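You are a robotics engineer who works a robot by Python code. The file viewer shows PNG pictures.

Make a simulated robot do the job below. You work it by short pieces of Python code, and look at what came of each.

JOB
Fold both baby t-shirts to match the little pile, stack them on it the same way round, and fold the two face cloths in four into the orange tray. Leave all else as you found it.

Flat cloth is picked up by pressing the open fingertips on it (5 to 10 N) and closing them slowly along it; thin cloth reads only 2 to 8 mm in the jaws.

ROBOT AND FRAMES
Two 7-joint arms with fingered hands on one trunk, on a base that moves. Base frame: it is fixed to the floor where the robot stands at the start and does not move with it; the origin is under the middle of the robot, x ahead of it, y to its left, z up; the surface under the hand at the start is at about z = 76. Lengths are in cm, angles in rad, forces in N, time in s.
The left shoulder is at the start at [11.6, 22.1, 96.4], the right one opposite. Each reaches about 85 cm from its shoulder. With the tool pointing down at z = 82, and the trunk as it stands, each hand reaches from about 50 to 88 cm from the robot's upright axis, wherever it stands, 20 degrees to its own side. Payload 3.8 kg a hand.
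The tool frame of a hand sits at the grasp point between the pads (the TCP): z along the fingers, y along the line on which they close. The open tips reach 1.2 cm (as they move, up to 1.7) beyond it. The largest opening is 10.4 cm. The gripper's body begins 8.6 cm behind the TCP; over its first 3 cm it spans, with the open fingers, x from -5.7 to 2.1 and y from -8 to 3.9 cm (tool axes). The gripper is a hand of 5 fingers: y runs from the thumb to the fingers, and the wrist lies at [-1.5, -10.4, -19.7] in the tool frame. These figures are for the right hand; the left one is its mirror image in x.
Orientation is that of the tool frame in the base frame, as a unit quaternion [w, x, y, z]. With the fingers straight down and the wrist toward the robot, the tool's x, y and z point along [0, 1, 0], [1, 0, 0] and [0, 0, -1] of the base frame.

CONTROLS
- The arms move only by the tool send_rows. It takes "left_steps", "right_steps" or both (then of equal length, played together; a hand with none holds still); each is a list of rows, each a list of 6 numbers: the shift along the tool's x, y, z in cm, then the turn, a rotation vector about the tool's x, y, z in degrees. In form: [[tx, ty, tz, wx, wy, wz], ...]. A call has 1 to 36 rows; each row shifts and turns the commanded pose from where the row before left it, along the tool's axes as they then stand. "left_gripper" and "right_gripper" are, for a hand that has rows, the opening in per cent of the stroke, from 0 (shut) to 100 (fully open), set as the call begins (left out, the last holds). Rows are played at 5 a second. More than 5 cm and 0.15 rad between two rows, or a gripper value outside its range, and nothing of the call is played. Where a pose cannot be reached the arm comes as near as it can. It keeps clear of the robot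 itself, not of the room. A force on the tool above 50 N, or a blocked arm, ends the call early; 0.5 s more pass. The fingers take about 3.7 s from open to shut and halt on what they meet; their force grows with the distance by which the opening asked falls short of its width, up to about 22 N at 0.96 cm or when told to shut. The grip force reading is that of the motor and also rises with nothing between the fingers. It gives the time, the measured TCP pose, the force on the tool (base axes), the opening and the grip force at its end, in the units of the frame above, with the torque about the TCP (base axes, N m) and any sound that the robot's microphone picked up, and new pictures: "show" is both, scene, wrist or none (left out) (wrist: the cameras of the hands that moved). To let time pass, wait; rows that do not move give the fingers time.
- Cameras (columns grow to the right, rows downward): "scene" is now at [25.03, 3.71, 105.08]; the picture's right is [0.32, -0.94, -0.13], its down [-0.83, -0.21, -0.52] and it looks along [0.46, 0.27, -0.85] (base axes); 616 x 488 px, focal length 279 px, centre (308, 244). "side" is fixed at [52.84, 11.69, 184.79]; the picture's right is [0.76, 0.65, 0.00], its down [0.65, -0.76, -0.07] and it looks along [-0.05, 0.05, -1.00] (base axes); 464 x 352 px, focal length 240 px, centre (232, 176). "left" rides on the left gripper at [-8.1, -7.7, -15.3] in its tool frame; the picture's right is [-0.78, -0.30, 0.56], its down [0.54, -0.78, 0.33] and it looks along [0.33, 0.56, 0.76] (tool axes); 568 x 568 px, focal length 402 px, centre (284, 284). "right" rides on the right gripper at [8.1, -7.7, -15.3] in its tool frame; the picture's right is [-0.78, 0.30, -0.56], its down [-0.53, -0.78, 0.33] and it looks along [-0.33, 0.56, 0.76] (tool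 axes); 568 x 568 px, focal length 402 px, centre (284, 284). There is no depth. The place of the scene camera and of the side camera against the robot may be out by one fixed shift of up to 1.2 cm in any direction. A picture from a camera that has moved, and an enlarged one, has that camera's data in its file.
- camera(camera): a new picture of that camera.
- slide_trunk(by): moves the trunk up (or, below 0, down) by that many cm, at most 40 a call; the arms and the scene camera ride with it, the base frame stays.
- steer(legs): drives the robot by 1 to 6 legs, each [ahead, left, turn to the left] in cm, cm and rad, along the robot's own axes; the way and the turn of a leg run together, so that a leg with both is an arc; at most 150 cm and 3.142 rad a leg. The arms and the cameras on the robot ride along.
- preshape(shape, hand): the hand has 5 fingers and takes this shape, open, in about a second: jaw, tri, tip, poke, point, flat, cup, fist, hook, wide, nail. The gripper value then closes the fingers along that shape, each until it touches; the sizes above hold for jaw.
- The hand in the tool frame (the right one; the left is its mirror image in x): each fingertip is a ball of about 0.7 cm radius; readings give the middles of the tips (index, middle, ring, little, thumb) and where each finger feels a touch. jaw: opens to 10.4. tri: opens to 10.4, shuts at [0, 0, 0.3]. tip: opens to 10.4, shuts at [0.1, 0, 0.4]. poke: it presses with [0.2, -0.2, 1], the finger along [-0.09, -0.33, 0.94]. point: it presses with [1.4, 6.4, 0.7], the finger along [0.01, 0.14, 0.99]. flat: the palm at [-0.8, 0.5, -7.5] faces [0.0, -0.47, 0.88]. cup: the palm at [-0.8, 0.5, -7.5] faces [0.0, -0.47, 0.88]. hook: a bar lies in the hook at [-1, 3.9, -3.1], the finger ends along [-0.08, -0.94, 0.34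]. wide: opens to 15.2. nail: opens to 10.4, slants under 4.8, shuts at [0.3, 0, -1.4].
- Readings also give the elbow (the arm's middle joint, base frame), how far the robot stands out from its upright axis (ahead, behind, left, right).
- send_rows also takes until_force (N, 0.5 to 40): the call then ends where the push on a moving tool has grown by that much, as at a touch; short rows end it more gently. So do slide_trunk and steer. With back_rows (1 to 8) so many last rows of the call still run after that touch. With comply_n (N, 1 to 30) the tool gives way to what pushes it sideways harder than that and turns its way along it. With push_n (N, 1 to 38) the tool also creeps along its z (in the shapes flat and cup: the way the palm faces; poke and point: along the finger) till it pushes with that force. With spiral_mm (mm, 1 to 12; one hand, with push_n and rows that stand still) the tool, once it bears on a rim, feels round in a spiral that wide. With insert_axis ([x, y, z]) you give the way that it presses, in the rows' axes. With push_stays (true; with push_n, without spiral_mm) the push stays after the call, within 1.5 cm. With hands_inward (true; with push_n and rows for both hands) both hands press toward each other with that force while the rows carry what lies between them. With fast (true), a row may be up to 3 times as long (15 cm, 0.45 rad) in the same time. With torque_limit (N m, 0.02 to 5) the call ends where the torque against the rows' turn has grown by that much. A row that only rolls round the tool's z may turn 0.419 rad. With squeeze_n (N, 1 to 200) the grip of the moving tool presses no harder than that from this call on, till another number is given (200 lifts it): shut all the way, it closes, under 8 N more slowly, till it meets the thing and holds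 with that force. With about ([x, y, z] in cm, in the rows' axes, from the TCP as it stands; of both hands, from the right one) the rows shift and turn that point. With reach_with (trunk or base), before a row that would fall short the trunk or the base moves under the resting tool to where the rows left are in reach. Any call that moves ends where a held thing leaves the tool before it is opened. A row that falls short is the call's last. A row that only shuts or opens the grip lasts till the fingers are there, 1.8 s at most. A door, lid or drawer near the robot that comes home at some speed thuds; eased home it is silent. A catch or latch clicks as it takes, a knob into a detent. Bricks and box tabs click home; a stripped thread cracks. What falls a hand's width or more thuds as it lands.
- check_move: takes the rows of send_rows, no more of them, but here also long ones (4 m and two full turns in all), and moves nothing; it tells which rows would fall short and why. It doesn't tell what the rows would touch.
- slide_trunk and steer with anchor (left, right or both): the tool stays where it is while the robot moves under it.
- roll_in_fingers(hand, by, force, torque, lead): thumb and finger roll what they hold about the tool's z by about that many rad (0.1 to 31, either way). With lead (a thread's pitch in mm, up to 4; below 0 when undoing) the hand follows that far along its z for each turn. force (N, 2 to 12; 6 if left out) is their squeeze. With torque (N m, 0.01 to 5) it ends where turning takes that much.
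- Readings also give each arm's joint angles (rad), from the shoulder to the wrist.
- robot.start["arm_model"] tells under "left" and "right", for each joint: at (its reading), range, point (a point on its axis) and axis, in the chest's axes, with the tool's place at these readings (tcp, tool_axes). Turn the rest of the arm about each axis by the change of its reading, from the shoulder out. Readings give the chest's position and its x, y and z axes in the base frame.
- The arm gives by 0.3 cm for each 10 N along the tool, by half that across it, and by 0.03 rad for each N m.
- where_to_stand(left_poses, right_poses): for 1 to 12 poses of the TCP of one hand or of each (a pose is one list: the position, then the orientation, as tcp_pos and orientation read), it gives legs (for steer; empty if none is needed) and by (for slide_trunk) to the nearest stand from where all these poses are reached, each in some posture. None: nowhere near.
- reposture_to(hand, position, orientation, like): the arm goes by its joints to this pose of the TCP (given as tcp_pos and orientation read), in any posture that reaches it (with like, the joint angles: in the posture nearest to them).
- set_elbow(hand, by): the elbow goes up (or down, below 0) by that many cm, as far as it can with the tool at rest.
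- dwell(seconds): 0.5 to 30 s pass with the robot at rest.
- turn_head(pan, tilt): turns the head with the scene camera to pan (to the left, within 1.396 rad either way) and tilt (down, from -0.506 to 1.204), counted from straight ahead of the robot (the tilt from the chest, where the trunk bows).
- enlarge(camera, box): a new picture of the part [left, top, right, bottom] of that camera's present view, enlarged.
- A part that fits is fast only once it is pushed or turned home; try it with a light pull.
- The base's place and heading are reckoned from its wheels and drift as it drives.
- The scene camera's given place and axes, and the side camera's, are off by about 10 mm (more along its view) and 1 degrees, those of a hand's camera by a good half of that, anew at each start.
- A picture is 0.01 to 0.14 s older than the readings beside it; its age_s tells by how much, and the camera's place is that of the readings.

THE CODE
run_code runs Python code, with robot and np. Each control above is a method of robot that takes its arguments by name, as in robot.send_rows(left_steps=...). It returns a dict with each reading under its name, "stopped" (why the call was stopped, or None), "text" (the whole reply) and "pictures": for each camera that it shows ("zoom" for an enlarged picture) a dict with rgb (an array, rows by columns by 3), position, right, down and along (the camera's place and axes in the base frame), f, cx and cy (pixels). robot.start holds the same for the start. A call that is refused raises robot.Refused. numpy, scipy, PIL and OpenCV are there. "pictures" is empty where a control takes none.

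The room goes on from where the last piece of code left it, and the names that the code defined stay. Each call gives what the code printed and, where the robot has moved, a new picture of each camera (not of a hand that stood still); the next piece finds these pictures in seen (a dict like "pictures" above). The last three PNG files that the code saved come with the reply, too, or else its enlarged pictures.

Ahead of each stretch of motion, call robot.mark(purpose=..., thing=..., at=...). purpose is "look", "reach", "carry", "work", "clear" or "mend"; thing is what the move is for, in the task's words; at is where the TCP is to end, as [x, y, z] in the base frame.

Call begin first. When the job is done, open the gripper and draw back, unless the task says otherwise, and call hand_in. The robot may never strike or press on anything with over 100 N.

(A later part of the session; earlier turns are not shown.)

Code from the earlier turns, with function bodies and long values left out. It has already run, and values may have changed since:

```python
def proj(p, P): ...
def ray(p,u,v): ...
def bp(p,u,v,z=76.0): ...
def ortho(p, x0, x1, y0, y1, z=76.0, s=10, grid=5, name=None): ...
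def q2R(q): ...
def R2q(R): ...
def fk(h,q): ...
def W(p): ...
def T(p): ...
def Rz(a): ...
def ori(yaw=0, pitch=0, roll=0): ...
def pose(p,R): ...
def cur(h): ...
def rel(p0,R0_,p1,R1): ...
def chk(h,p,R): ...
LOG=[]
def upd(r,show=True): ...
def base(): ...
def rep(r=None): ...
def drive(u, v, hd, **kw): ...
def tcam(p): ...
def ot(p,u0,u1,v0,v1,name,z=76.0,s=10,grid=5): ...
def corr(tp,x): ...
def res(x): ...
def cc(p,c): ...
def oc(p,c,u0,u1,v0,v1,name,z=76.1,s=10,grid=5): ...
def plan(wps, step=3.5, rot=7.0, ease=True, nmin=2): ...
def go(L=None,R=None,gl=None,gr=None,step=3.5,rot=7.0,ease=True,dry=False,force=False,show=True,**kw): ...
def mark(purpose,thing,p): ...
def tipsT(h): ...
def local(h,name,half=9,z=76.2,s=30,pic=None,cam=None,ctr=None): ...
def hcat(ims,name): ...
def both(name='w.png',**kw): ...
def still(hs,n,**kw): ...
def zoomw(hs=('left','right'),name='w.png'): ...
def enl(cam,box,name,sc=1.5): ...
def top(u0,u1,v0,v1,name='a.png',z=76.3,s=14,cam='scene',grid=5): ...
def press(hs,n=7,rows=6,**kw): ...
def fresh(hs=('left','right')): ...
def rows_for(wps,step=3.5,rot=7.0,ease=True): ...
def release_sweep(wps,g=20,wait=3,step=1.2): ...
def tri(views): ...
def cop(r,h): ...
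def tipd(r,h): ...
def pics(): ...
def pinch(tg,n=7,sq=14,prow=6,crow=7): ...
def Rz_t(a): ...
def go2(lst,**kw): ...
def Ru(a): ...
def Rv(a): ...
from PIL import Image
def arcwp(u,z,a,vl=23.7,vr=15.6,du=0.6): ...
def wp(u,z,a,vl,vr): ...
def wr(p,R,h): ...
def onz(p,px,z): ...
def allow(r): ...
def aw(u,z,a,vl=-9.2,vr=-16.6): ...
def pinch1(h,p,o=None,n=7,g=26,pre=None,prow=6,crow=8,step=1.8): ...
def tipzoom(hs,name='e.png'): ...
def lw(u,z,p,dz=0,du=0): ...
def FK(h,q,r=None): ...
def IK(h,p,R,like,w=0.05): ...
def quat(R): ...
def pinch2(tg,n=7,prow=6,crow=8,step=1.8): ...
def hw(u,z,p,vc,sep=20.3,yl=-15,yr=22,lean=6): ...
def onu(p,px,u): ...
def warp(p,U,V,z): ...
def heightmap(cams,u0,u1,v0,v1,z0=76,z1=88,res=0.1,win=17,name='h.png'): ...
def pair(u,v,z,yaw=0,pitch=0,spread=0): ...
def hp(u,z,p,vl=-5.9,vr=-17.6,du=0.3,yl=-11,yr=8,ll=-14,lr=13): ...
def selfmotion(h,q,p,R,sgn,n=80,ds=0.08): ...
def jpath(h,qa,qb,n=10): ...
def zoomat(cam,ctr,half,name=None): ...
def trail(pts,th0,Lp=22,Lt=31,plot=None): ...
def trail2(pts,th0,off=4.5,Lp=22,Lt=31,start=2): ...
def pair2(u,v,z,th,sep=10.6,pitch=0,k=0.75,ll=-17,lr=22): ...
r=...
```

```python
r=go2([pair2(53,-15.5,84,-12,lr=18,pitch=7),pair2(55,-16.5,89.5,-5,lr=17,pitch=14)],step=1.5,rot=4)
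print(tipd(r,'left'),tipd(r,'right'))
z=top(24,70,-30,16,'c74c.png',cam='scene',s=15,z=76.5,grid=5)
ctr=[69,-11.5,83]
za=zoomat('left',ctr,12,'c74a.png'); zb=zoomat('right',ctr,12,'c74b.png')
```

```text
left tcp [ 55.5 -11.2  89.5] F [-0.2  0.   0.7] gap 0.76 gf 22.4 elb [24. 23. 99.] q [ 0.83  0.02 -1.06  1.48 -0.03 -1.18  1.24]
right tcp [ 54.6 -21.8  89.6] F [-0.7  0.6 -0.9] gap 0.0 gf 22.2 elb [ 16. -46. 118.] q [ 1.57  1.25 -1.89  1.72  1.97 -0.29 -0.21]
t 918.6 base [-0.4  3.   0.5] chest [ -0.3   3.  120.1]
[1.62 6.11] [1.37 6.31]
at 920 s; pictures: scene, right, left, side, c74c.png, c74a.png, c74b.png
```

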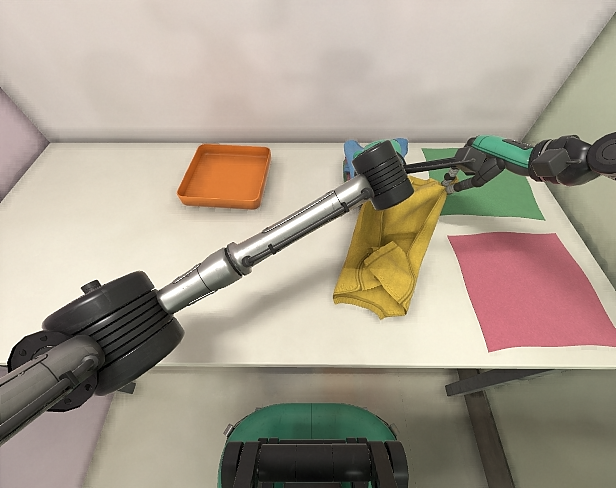

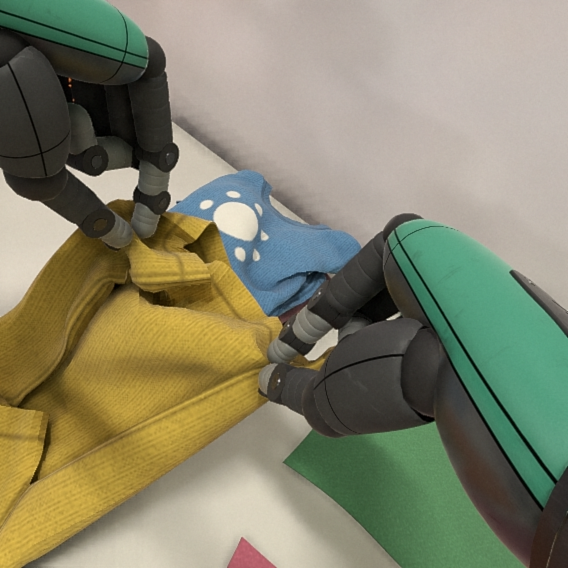

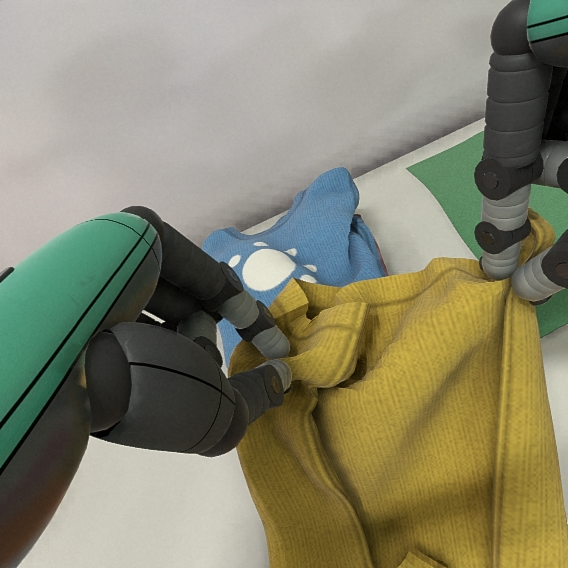

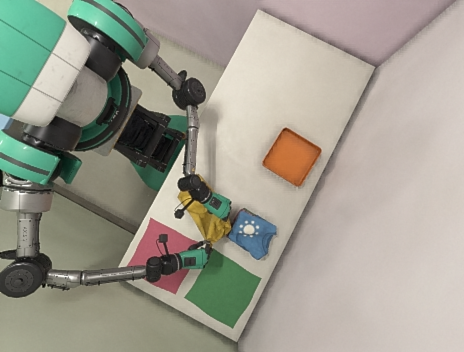

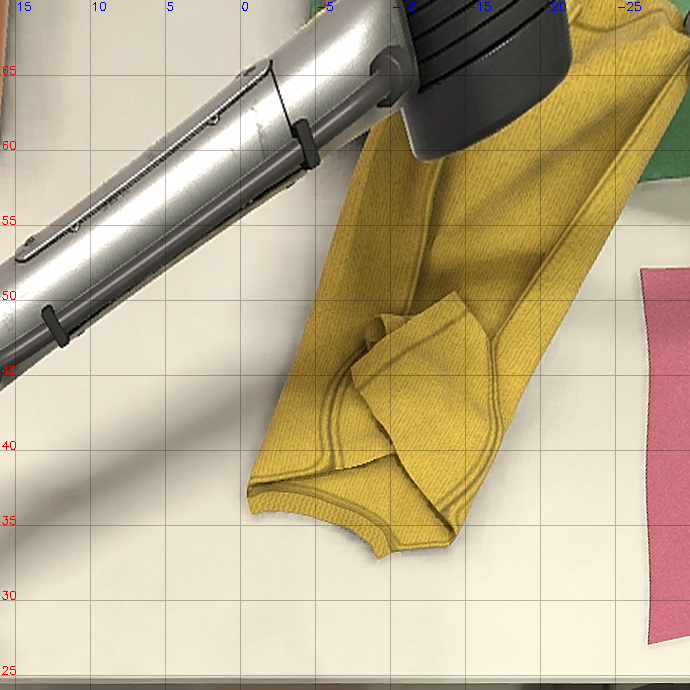

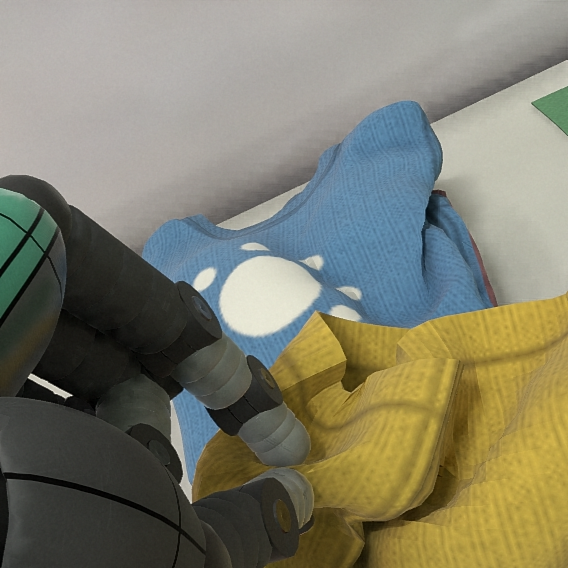

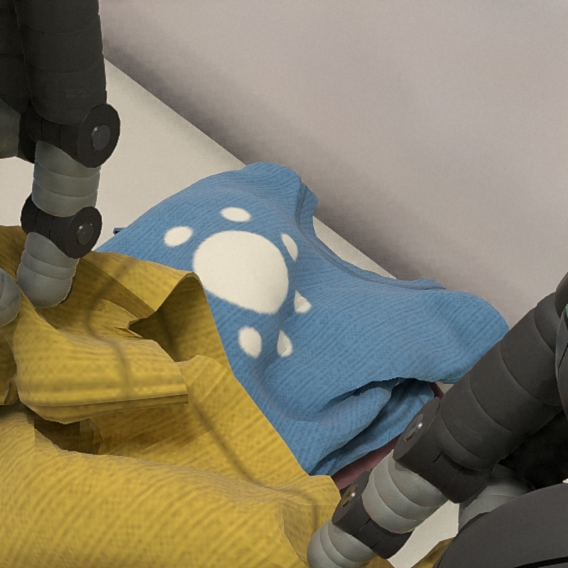

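```python
print('sun',tri([(za,(272,296)),(zb,(241,272))]).round(1),'shoulder R',tri([(za,(415,110)),(zb,(495,320))]).round(1),'shoulder L',tri([(za,(160,228)),(zb,(262,165))]).round(1))
r=go2([pair2(54.8,-15.3,92.5,-1,lr=16,pitch=14),pair2(54.5,-14,94.5,2,lr=16,pitch=14)],step=1.4,rot=4)
print(tipd(r,'left'),tipd(r,'right'))
z=top(24,70,-30,16,'c75c.png',cam='scene',s=15,z=76.5,grid=5)
```

```text
sun [ 65.3 -11.4  85.5] shoulder R [ 71.7 -19.3  86.2] shoulder L [70.3 -8.  86.7]
left tcp [54.3 -8.7 94.5] F [ 0.  -0.3  0.6] gap 0.76 gf 22.0 elb [ 25.  25. 100.] q [ 0.85  0.06 -1.02  1.65 -0.03 -1.38  1.26]
right tcp [ 54.6 -19.3  94.4] F [-0.4  0.4 -0.8] gap 0.0 gf 22.4 elb [ 16. -46. 119.] q [ 1.64  1.25 -1.83  1.77  1.94 -0.42 -0.19]
t 921.3 base [-0.4  3.   0.5] chest [ -0.3   3.  120.1]
[1.62 6.11] [1.37 6.31]
at 922 s; pictures: scene, right, left, side, c75c.png
```

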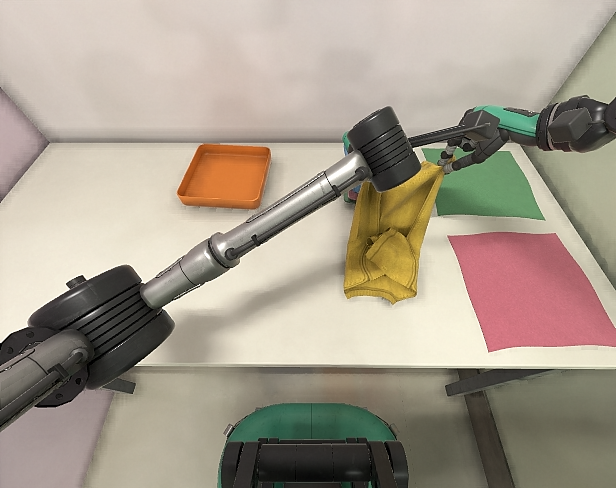

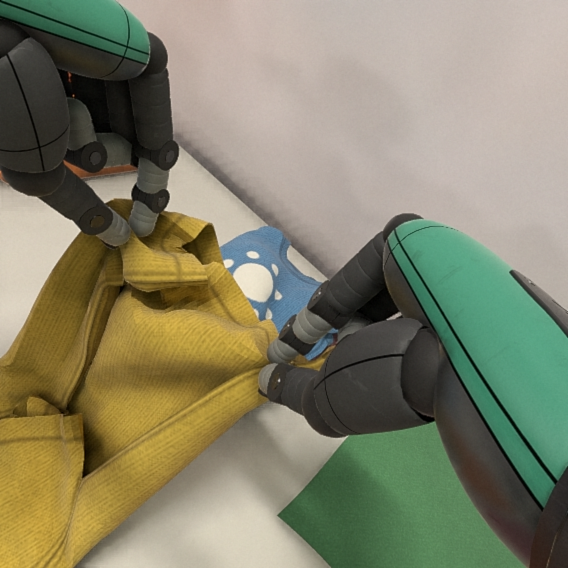

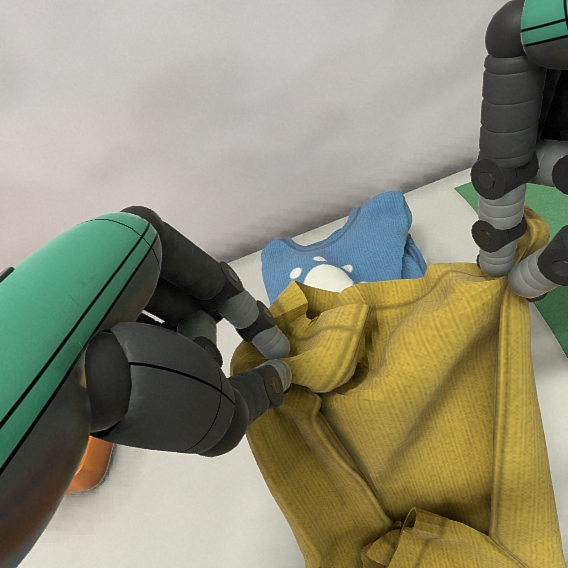

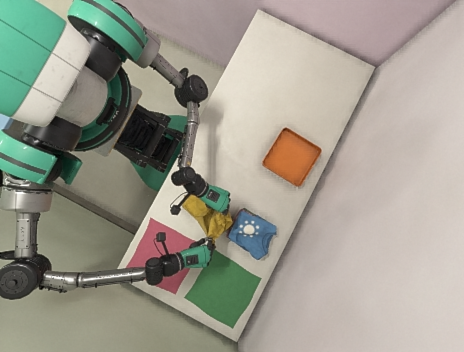

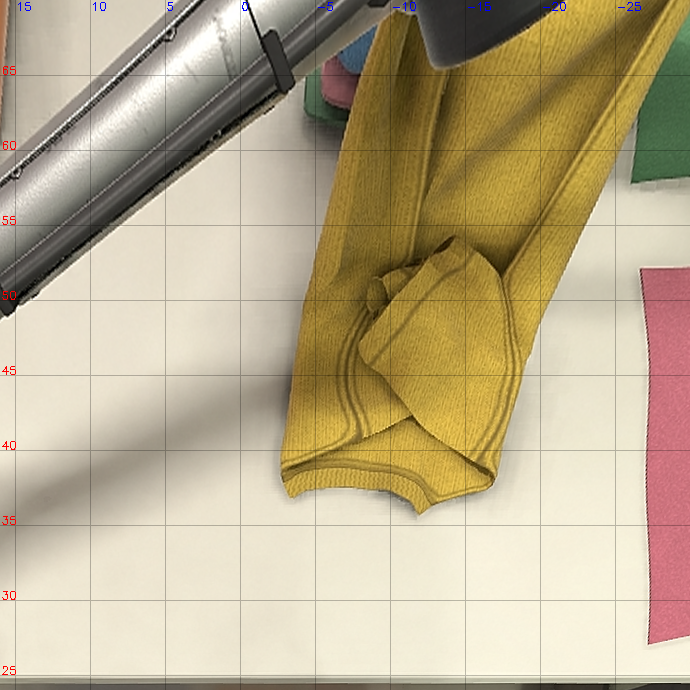

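```python
r=drive(8.4,3.0,0)
r=go2([pair2(68,-12.8,92,2,lr=16,pitch=15),pair2(71.5,-12.1,88.5,1,lr=16,pitch=15)],step=1.4,rot=4)
print(tipd(r,'left'),tipd(r,'right'))
z=top(40,88,-30,8,'c76a.png',cam='side',s=16,z=82)
z=top(40,88,-30,8,'c76b.png',cam='scene',s=16,z=79)
```

```text
left tcp [62.7 -9.2 94.6] F [-0.1  0.   0.7] gap 0.76 gf 21.6 elb [ 33.  24. 100.] q [ 0.85  0.06 -1.02  1.65 -0.03 -1.38  1.26]
right tcp [ 62.8 -19.8  94.6] F [-0.4  0.4 -0.4] gap 0.0 gf 22.3 elb [ 24. -46. 119.] q [ 1.64  1.25 -1.83  1.77  1.94 -0.42 -0.19]
t 923.4 base [8.7 3.1 0.2] chest [  8.1   3.  120.1]
left tcp [71.6 -6.8 88.4] F [-0.1 -0.4  0.6] gap 0.76 gf 22.1 elb [ 34.  23. 101.] q [ 0.89  0.03 -0.97  1.26 -0.02 -1.04  1.22]
right tcp [ 71.8 -17.4  88.4] F [-0.4  0.7 -0.5] gap 0.0 gf 21.7 elb [ 32. -40. 114.] q [ 1.38  0.9  -1.63  1.3   2.15 -0.42 -0.49]
t 926.0 base [8.7 3.1 0.2] chest [  8.3   3.  120.1]
[1.62 6.11] [1.37 6.31]
at 926 s; pictures: scene, right, left, side, c76a.png, c76b.png
```

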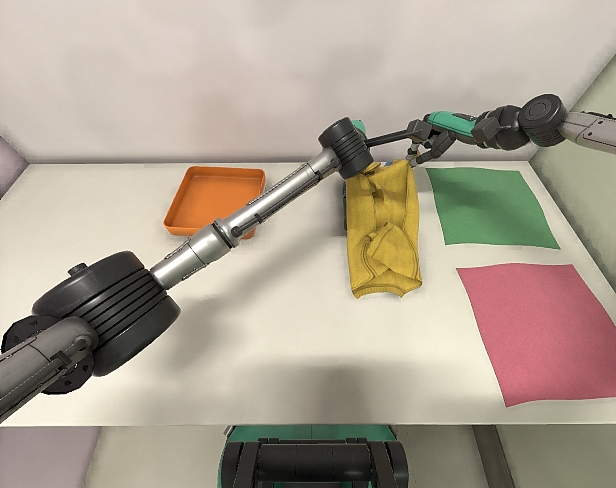

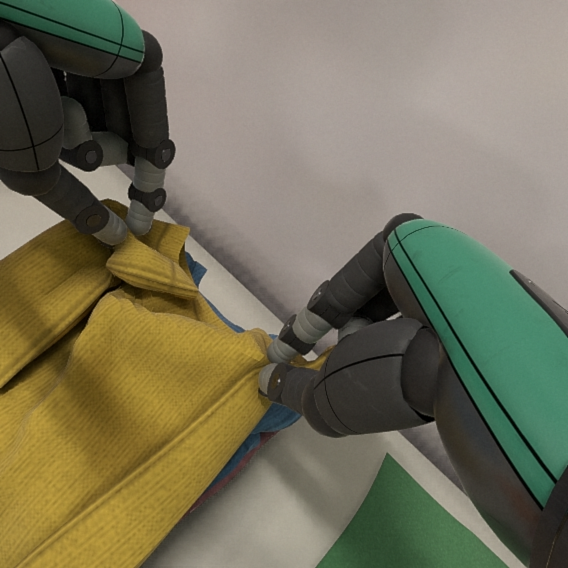

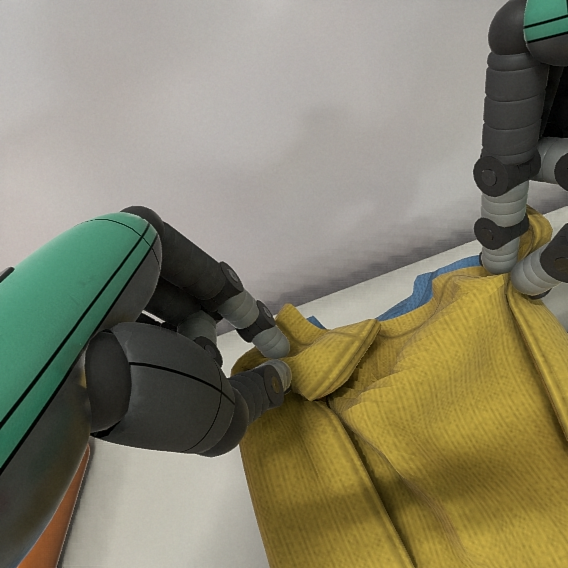

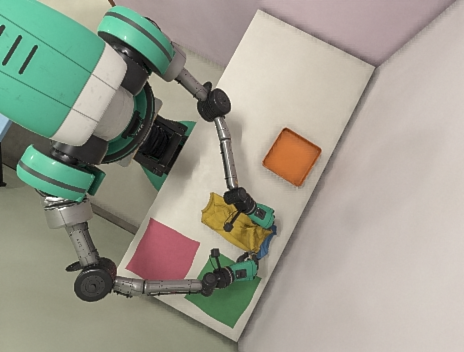

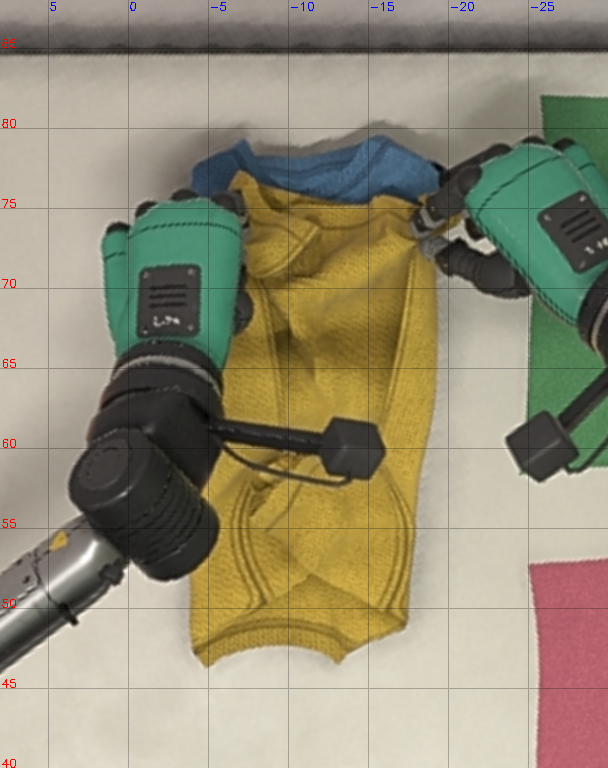

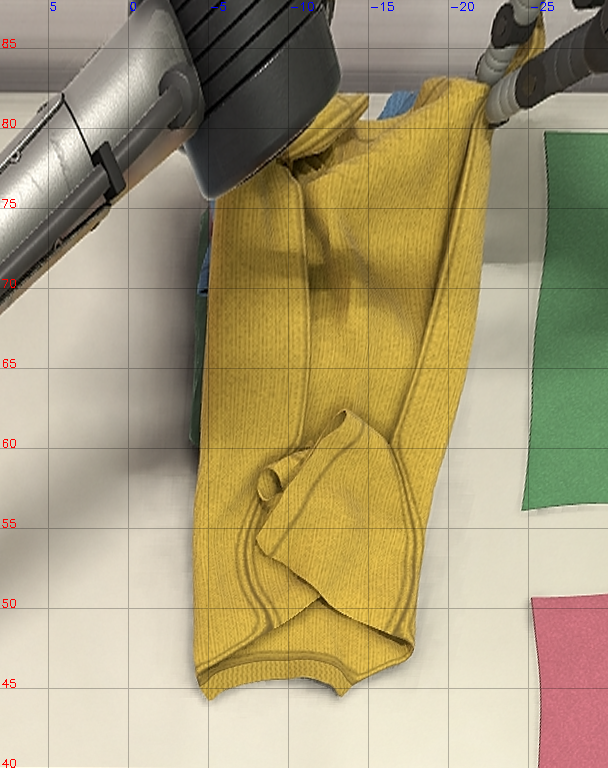

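```python
r=go2([pair2(72.4,-11.7,86.5,0,10.3,lr=16,pitch=12),pair2(72.4,-11.6,85.0,0,10.1,lr=16,pitch=8)],step=1.0,rot=4,show=False)
print(r['left_ft_force'],r['right_ft_force'])
mark('clear','yellow baby t-shirt: hem',[53,-5,86])
pl,Rl=cur('left'); pr,Rr=cur('right')
r=release_sweep({'left':[(pl+[-0.1,0.2,1.2],None),([68,-5,90],ori(-3,8,-15)),([58,-3.5,88],ori(-10,3,-14)),([51,-4,84],ori(-10,0,-14))],
                 'right':[(pr+[-0.1,-0.2,1.2],None),([68,-18,90],ori(18,8,15)),([58,-19,88],ori(12,3,14)),([51,-18.5,84],ori(10,0,13))]},g=30,wait=4,step=2.5)
if r:
    z=top(40,88,-30,8,'c77a.png',cam='side',s=16,z=82)
    z=top(40,60,-24,2,'c77b.png',cam='scene',s=30,z=76.8,grid=2)
```

```text
[0.3, -0.4, 0.9] [-0.3, 0.3, -0.3]
left tcp [51.  -3.9 84. ] F [0.  0.  0.2] gap 3.44 gf 0.0 elb [28. 33. 96.] q [ 0.62  0.37 -1.06  1.94  0.23 -1.3   1.09]
right tcp [ 51.  -18.5  84.2] F [-0.   0.3 -0.4] gap 3.33 gf 0.1 elb [ 21. -47. 118.] q [ 1.67  1.34 -2.13  2.16  0.72 -0.55  1.17]
t 932.0 base [8.7 3.1 0.2] chest [  8.3   3.  120.1]
at 932 s; pictures: scene, right, left, side, c77a.png, c77b.png
```

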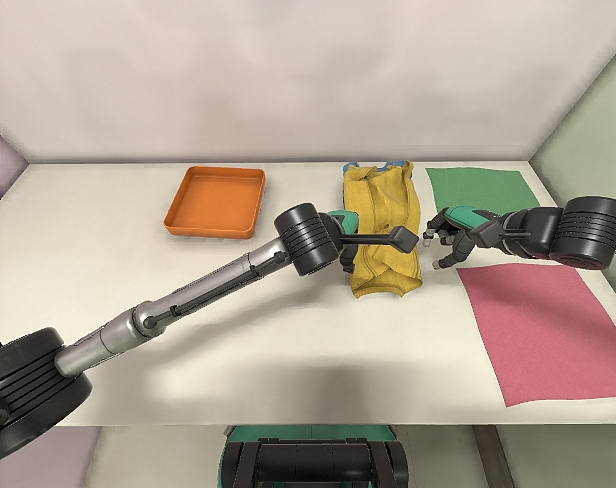

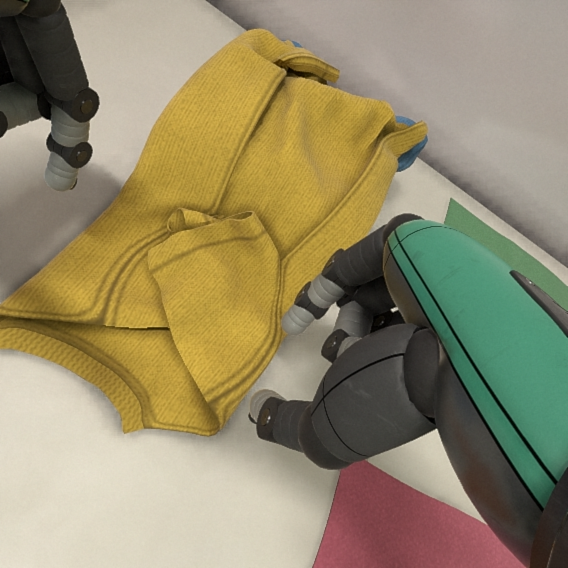

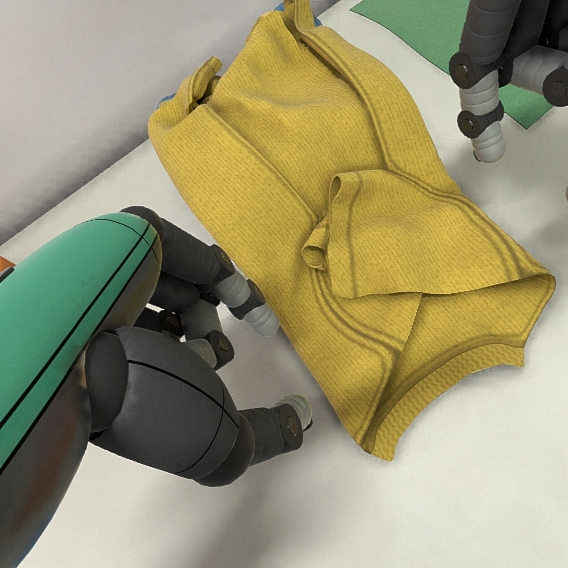

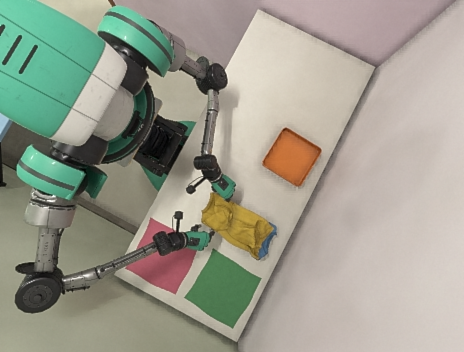

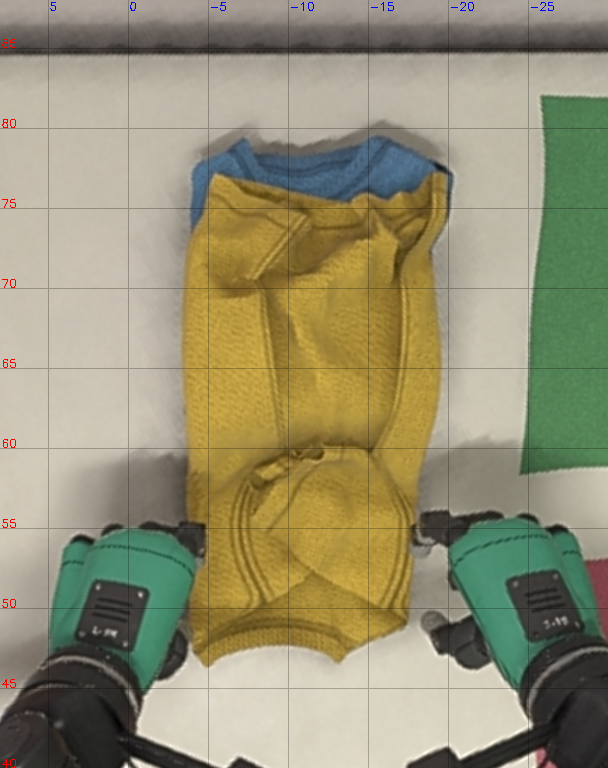

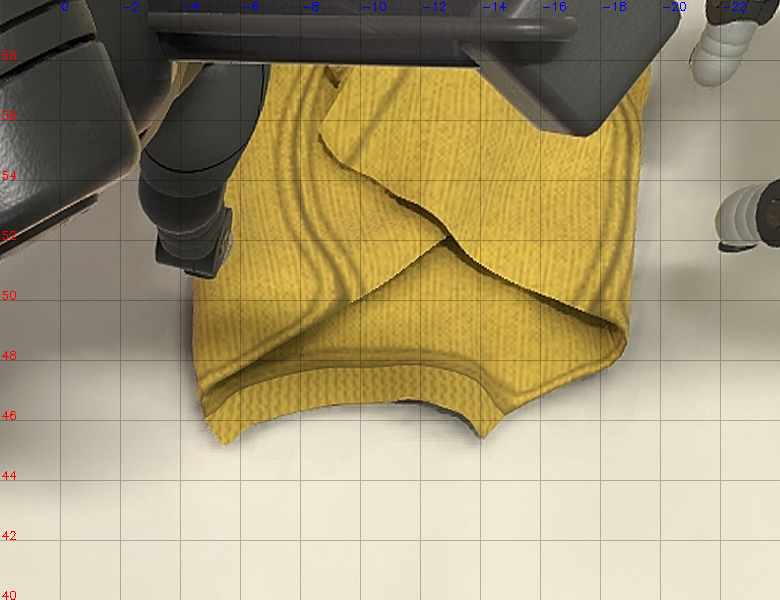

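```python
fresh()
top(38,84,-30,8,'d01a.png',z=76.5,s=18,cam='scene')
top(24,88,-56,45,'d01b.png',z=76.5,s=9,cam='side')
a=local('left','d01l.png',half=9,z=76.7,ctr=(50,-8,77)); b=local('right','d01r.png',half=9,z=76.7,ctr=(50,-15,77)); hcat([a,b],'d01c.png')
print(cur('left')[0],cur('right')[0],base())
```

```text
[50.99335215 -3.91821852 84.01      ] [ 50.99155569 -18.45799144  84.15      ] (np.float64(8.669112025931936), np.float64(3.072897115401408), np.float64(0.17695883141735796))
at 932 s; pictures: d01l.png, d01r.png, d01c.png
```

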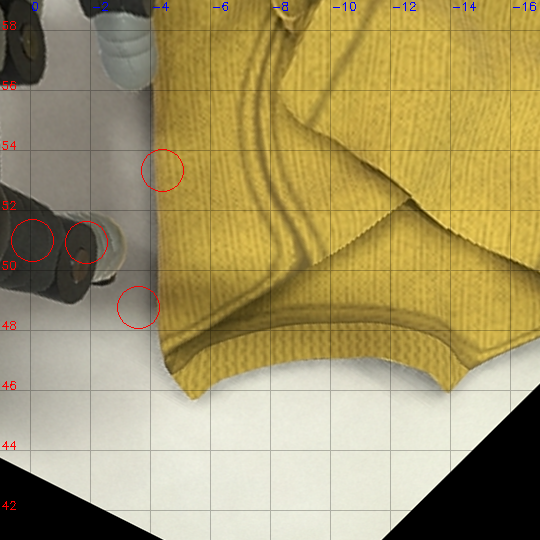

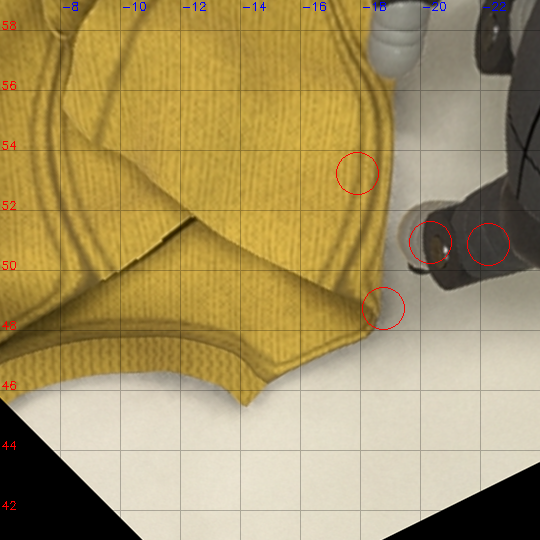

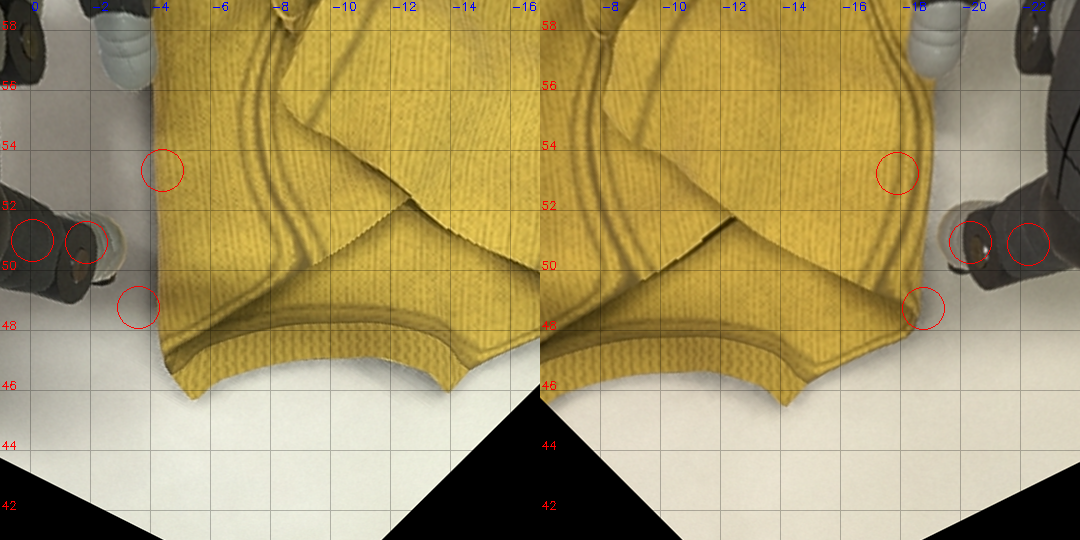

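View d01a.png

```text
The path d01a.png is not an absolute path, it should start with `/`. Maybe you meant /d01a.png?
```

```python
hcat([Image.open('d01a.png'),Image.open('d01b.png')],'d02.png')
import os; print(os.getcwd())
z=zoomat('scene',(62,-11.5,80),20,'d02b.png')
```

```text
/workdir/runs/start0
at 932 s; pictures: d02.png, d02b.png
```

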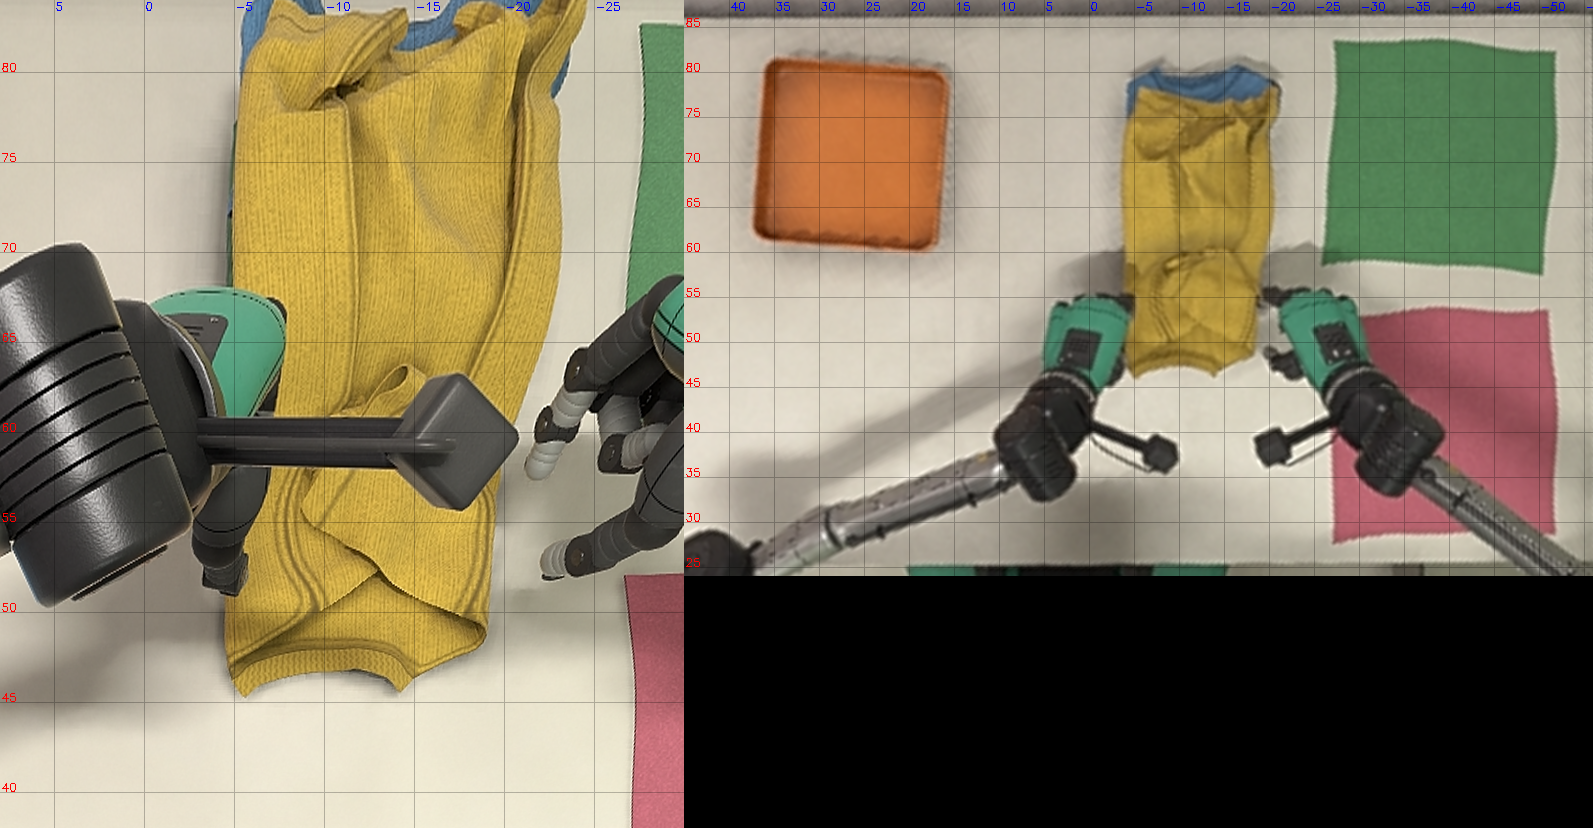

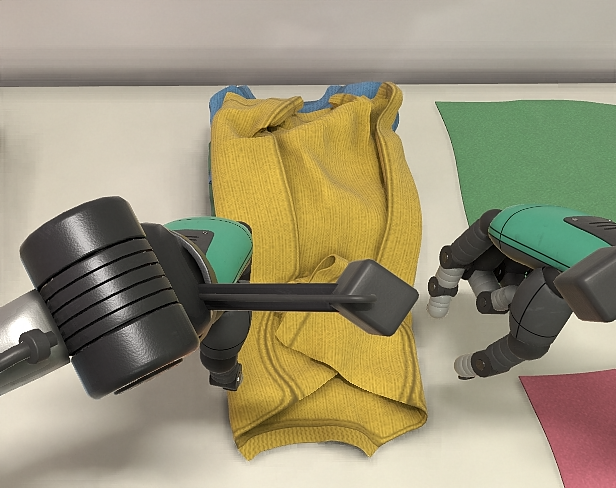

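```python
mark('reach','yellow baby t-shirt',(50.1,-5.9,77.6))
oL=ori(-10,0,-14); oR=ori(10,0,13)
r=pinch2({'left':[([50.2,-5.6,80.5],oL),([50.1,-5.9,78.3],oL)],'right':[([51.0,-17.4,80.5],oR),([51.1,-17.1,78.3],oR)]},n=7,prow=5,crow=9)
fresh()
a=zoomat('left',cur('left')[0],7); b=zoomat('right',cur('right')[0],7)
hcat([Image.fromarray(a['rgb']),Image.fromarray(b['rgb'])],'d03.png')
```

```text
['left : [3.665, -1.222]', 'right : [2.269, -0.349]']
left pressed [50.1 -6.2 77.5] [0.6, 0.1, 7.1] 1.82
right pressed [ 51.1 -16.9  77.3] [-1.2, 4.1, 5.0] 3.38
left shut d [0.89 6.05] gap 0.5 gf 21.8 [50.  -6.2 77.4] 943.4
right shut d [4.65 5.48] gap 3.01 gf 0.2 [ 51.1 -16.9  77.3] 943.4
at 943 s; pictures: scene, right, left, side, d03.png
```

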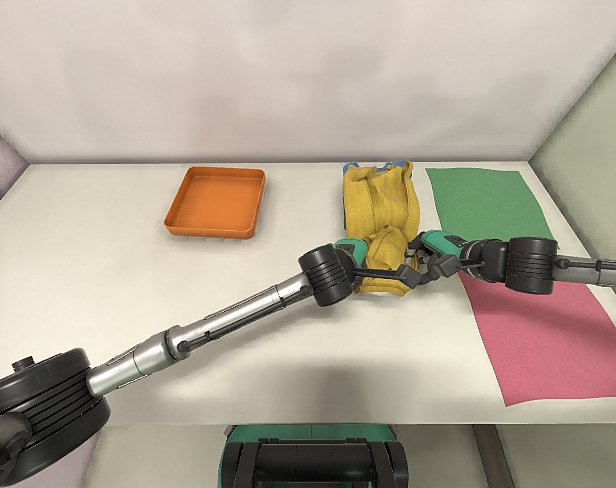

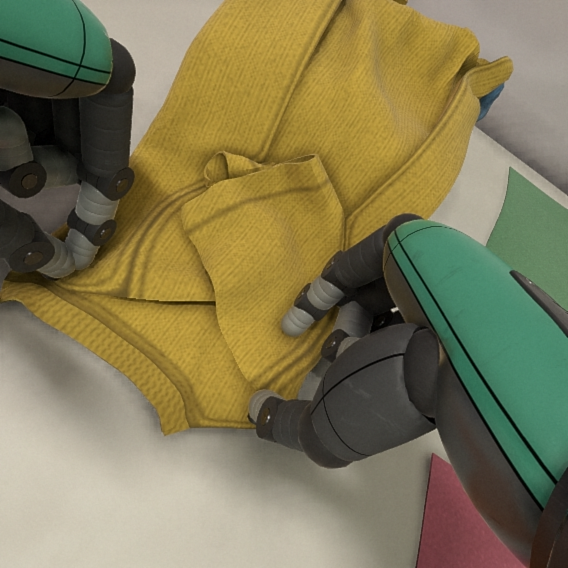

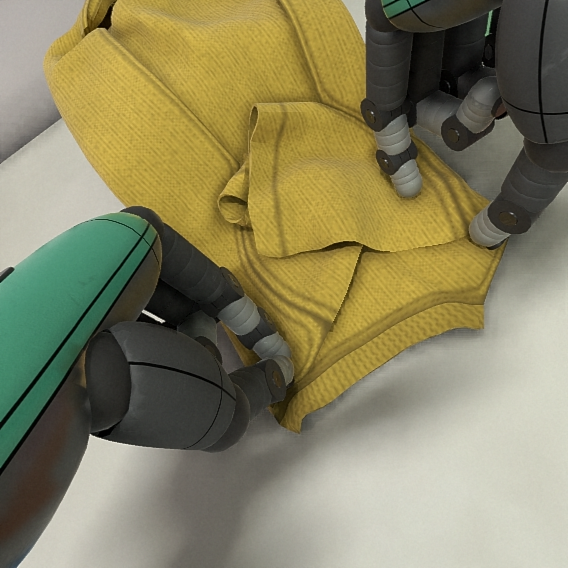

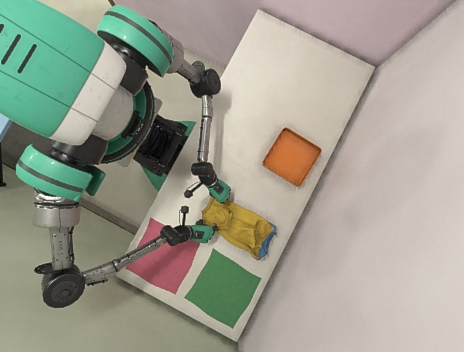

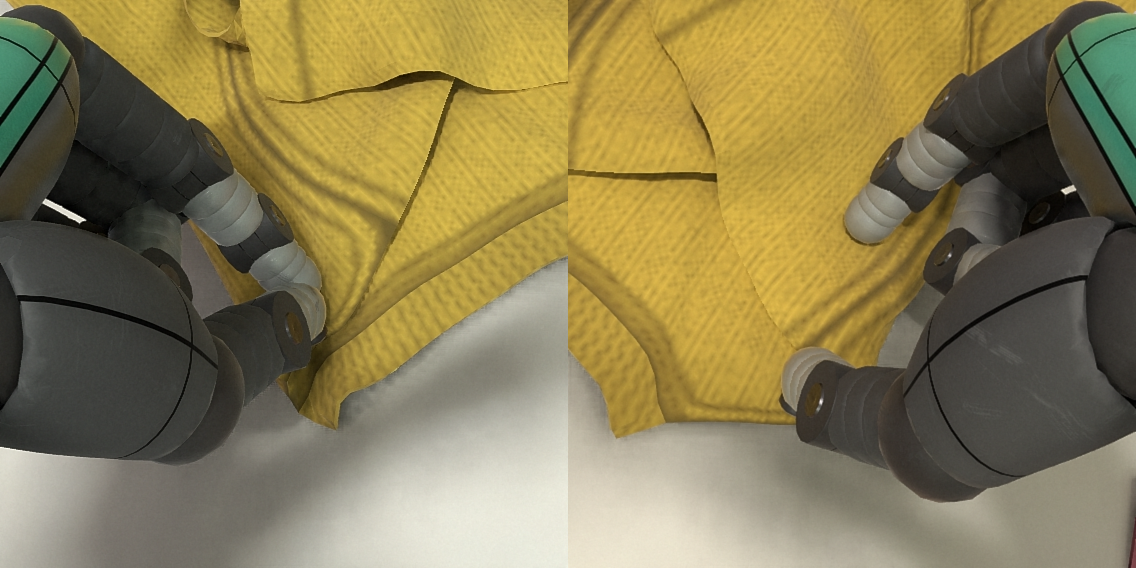

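```python
for x in LOG[-9:]:
    print('----',x['t'],x.get('stopped'))
    print('\n'.join(l for l in x['text'].split('\n') if any(k in l for k in ('gap','grasp','fingertips','touch','tcp_pos','allow','sound'))))
```

```text
---- 923.4 None
left_tcp_pos: [63.16, 4.64, 94.59]
left_finger_gap: 0.76
left_grasp_force: 21.6
left_fingertips: [[-0.18, 0.91, 0.26], [0.79, -0.23, -5.95], [2.49, -0.47, -6.5], [3.71, -0.64, -7.07], [0.23, -0.65, 0.12]]
right_tcp_pos: [65.65, -5.61, 94.55]
right_finger_gap: 0.0
right_grasp_force: 22.3
right_fingertips: [[0.22, 0.38, 0.46], [-0.81, -0.29, -5.91], [-2.52, -0.45, -6.52], [-3.67, -0.56, -7.15], [-0.03, -0.96, 0.32]]
---- 926.0 None
left_tcp_pos: [71.31, 8.98, 88.41]
left_finger_gap: 0.76
left_grasp_force: 22.1
left_fingertips: [[-0.18, 0.91, 0.26], [0.79, -0.23, -5.95], [2.49, -0.47, -6.5], [3.71, -0.64, -7.07], [0.23, -0.65, 0.12]]
right_tcp_pos: [73.87, -1.32, 88.35]
right_finger_gap: 0.0
right_grasp_force: 21.7
right_fingertips: [[0.22, 0.38, 0.46], [-0.81, -0.29, -5.91], [-2.52, -0.45, -6.52], [-3.67, -0.56, -7.15], [-0.03, -0.96, 0.32]]
left joints allow a turn about the tool's z of: [0.873, -0.873]
right joints allow a turn about the tool's z of: [0.0, -0.873]
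---- 927.7 None
left_tcp_pos: [72.06, 9.37, 84.99]
left_finger_gap: 0.76
left_grasp_force: 21.9
left_fingertips: [[-0.2, 0.89, 0.27], [0.79, -0.23, -5.95], [2.49, -0.47, -6.5], [3.71, -0.64, -7.07], [0.23, -0.65, 0.12]]
right_tcp_pos: [74.18, -0.44, 85.04]
right_finger_gap: 0.0
right_grasp_force: 22.5
right_fingertips: [[0.22, 0.38, 0.46], [-0.81, -0.29, -5.91], [-2.52, -0.45, -6.52], [-3.67, -0.56, -7.15], [-0.03, -0.96, 0.32]]
left joints allow a turn about the tool's z of: [0.873, -0.873]
right joints allow a turn about the tool's z of: [0.0, -0.698]
---- 932.0 None
left_tcp_pos: [50.62, 7.3, 84.01]
left_finger_gap: 3.44
left_grasp_force: 0.0
left_fingertips: [[0.0, 2.37, 0.44], [0.84, -0.42, -4.71], [2.5, -0.65, -5.51], [3.67, -0.78, -6.26], [0.01, -2.28, 0.34]]
right_tcp_pos: [53.79, -6.89, 84.15]
right_finger_gap: 3.33
right_grasp_force: 0.1
right_fingertips: [[0.03, 2.29, 0.48], [-0.82, -0.41, -4.71], [-2.58, -0.81, -5.49], [-3.62, -0.86, -6.09], [0.01, -2.3, 0.35]]
left joints allow a turn about the tool's z of: [3.84, -1.047]
right joints allow a turn about the tool's z of: [2.269, -0.175]
---- 933.5 None
left_tcp_pos: [50.16, 5.15, 78.27]
left_finger_gap: 3.44
left_grasp_force: 6.4
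left_fingertips: [[0.0, 2.37, 0.44], [0.84, -0.42, -4.71], [2.5, -0.65, -5.51], [3.67, -0.78, -6.26], [0.01, -2.28, 0.34]]
right_tcp_pos: [53.63, -5.55, 78.19]
right_finger_gap: 3.33
right_grasp_force: 5.1
right_fingertips: [[0.03, 2.29, 0.48], [-0.82, -0.41, -4.71], [-2.58, -0.81, -5.49], [-3.62, -0.86, -6.09], [0.01, -2.3, 0.35]]
left joints allow a turn about the tool's z of: [3.665, -1.222]
right joints allow a turn about the tool's z of: [2.269, -0.349]
---- 934.4 stopped in row 2 (right hand): the held thing left the tool; the commanded pose is now the measured one
left_tcp_pos: [50.18, 5.17, 78.26]
left_finger_gap: 2.38
left_grasp_force: 4.4
left_fingertips: [[-0.05, 1.59, 0.36], [0.92, -0.42, -5.58], [2.57, -0.7, -6.28], [3.63, -0.66, -6.67], [-0.01, -1.51, 0.22]]
right_tcp_pos: [53.62, -5.58, 78.11]
right_finger_gap: 2.95
right_grasp_force: 0.1
right_fingertips: [[-0.02, 2.17, 0.38], [-0.76, -0.35, -4.74], [-2.47, -0.61, -5.52], [-3.55, -0.88, -6.24], [0.01, -2.3, 0.35]]
left joints allow a turn about the tool's z of: [3.665, -1.222]
right joints allow a turn about the tool's z of: [2.269, -6.283]
---- 935.5 None
left_tcp_pos: [50.12, 5.03, 77.55]
left_finger_gap: 2.03
left_grasp_force: 0.8
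left_fingertips: [[0.01, 1.47, 0.26], [0.9, -0.4, -4.99], [2.46, -0.67, -5.74], [3.61, -0.82, -6.44], [-0.01, -1.51, 0.22]]
right_tcp_pos: [53.55, -5.43, 77.36]
right_finger_gap: 2.99
right_grasp_force: 0.1
right_fingertips: [[-0.02, 2.17, 0.38], [-0.76, -0.35, -4.74], [-2.47, -0.61, -5.52], [-3.55, -0.88, -6.24], [-0.02, -2.38, 0.29]]
left joints allow a turn about the tool's z of: [3.665, -1.222]
right joints allow a turn about the tool's z of: [2.443, -0.524]
---- 936.4 None
left_tcp_pos: [50.21, 4.92, 77.51]
left_finger_gap: 1.82
left_grasp_force: 0.4
left_fingertips: [[-0.05, 1.48, 0.35], [0.92, -0.36, -4.76], [2.51, -0.68, -5.59], [3.63, -0.76, -6.28], [-0.01, -1.51, 0.22]]
right_tcp_pos: [53.55, -5.33, 77.33]
right_finger_gap: 3.38
right_grasp_force: 0.0
right_fingertips: [[-0.02, 2.17, 0.38], [-0.76, -0.35, -4.74], [-2.47, -0.61, -5.52], [-3.55, -0.88, -6.24], [0.09, -2.28, 0.23]]
left joints allow a turn about the tool's z of: [3.665, -1.222]
right joints allow a turn about the tool's z of: [2.443, -0.524]
---- 943.4 None
left_tcp_pos: [50.17, 4.83, 77.37]
left_finger_gap: 0.5
left_grasp_force: 21.8
left_fingertips: [[-0.22, 0.52, 0.23], [0.79, -0.23, -5.89], [2.41, -0.48, -6.54], [3.58, -0.53, -6.94], [-0.05, -0.34, 0.1]]
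right_tcp_pos: [53.54, -5.3, 77.34]
right_finger_gap: 3.01
right_grasp_force: 0.2
right_fingertips: [[0.03, 2.33, 0.33], [-0.76, -0.35, -4.74], [-2.47, -0.61, -5.52], [-3.55, -0.88, -6.24], [0.01, -2.32, 0.32]]
left joints allow a turn about the tool's z of: [1.047, -1.047]
right joints allow a turn about the tool's z of: [2.443, -0.524]
at 943 s; pictures: none, as the robot has not moved
```

```python
mark('mend','yellow baby t-shirt',(50.1,-6.0,77.6))
r=go(L=[([50.1,-6.0,79.6],oL)],R=[([51.1,-17.0,79.4],oR)],step=1.2,show=False)
r=still(['left','right'],6,left_gripper=31,right_gripper=35)
print(r['left_finger_gap'],r['right_finger_gap'],r['left_grasp_force'],r['right_grasp_force'],tipd(r,'left'),tipd(r,'right'),r['stopped'],r['t'])
fresh()
a=local('left','d04l.png',half=7,z=76.7,ctr=(50,-8,77)); b=local('right','d04r.png',half=7,z=76.7,ctr=(50,-15,77)); hcat([a,b],'d04.png')
```

```text
2.97 3.64 0.1 0.1 [4.66 5.44] [5.04 5.6 ] None 946.8
at 947 s; pictures: scene, right, left, side, d04l.png, d04r.png, d04.png
```

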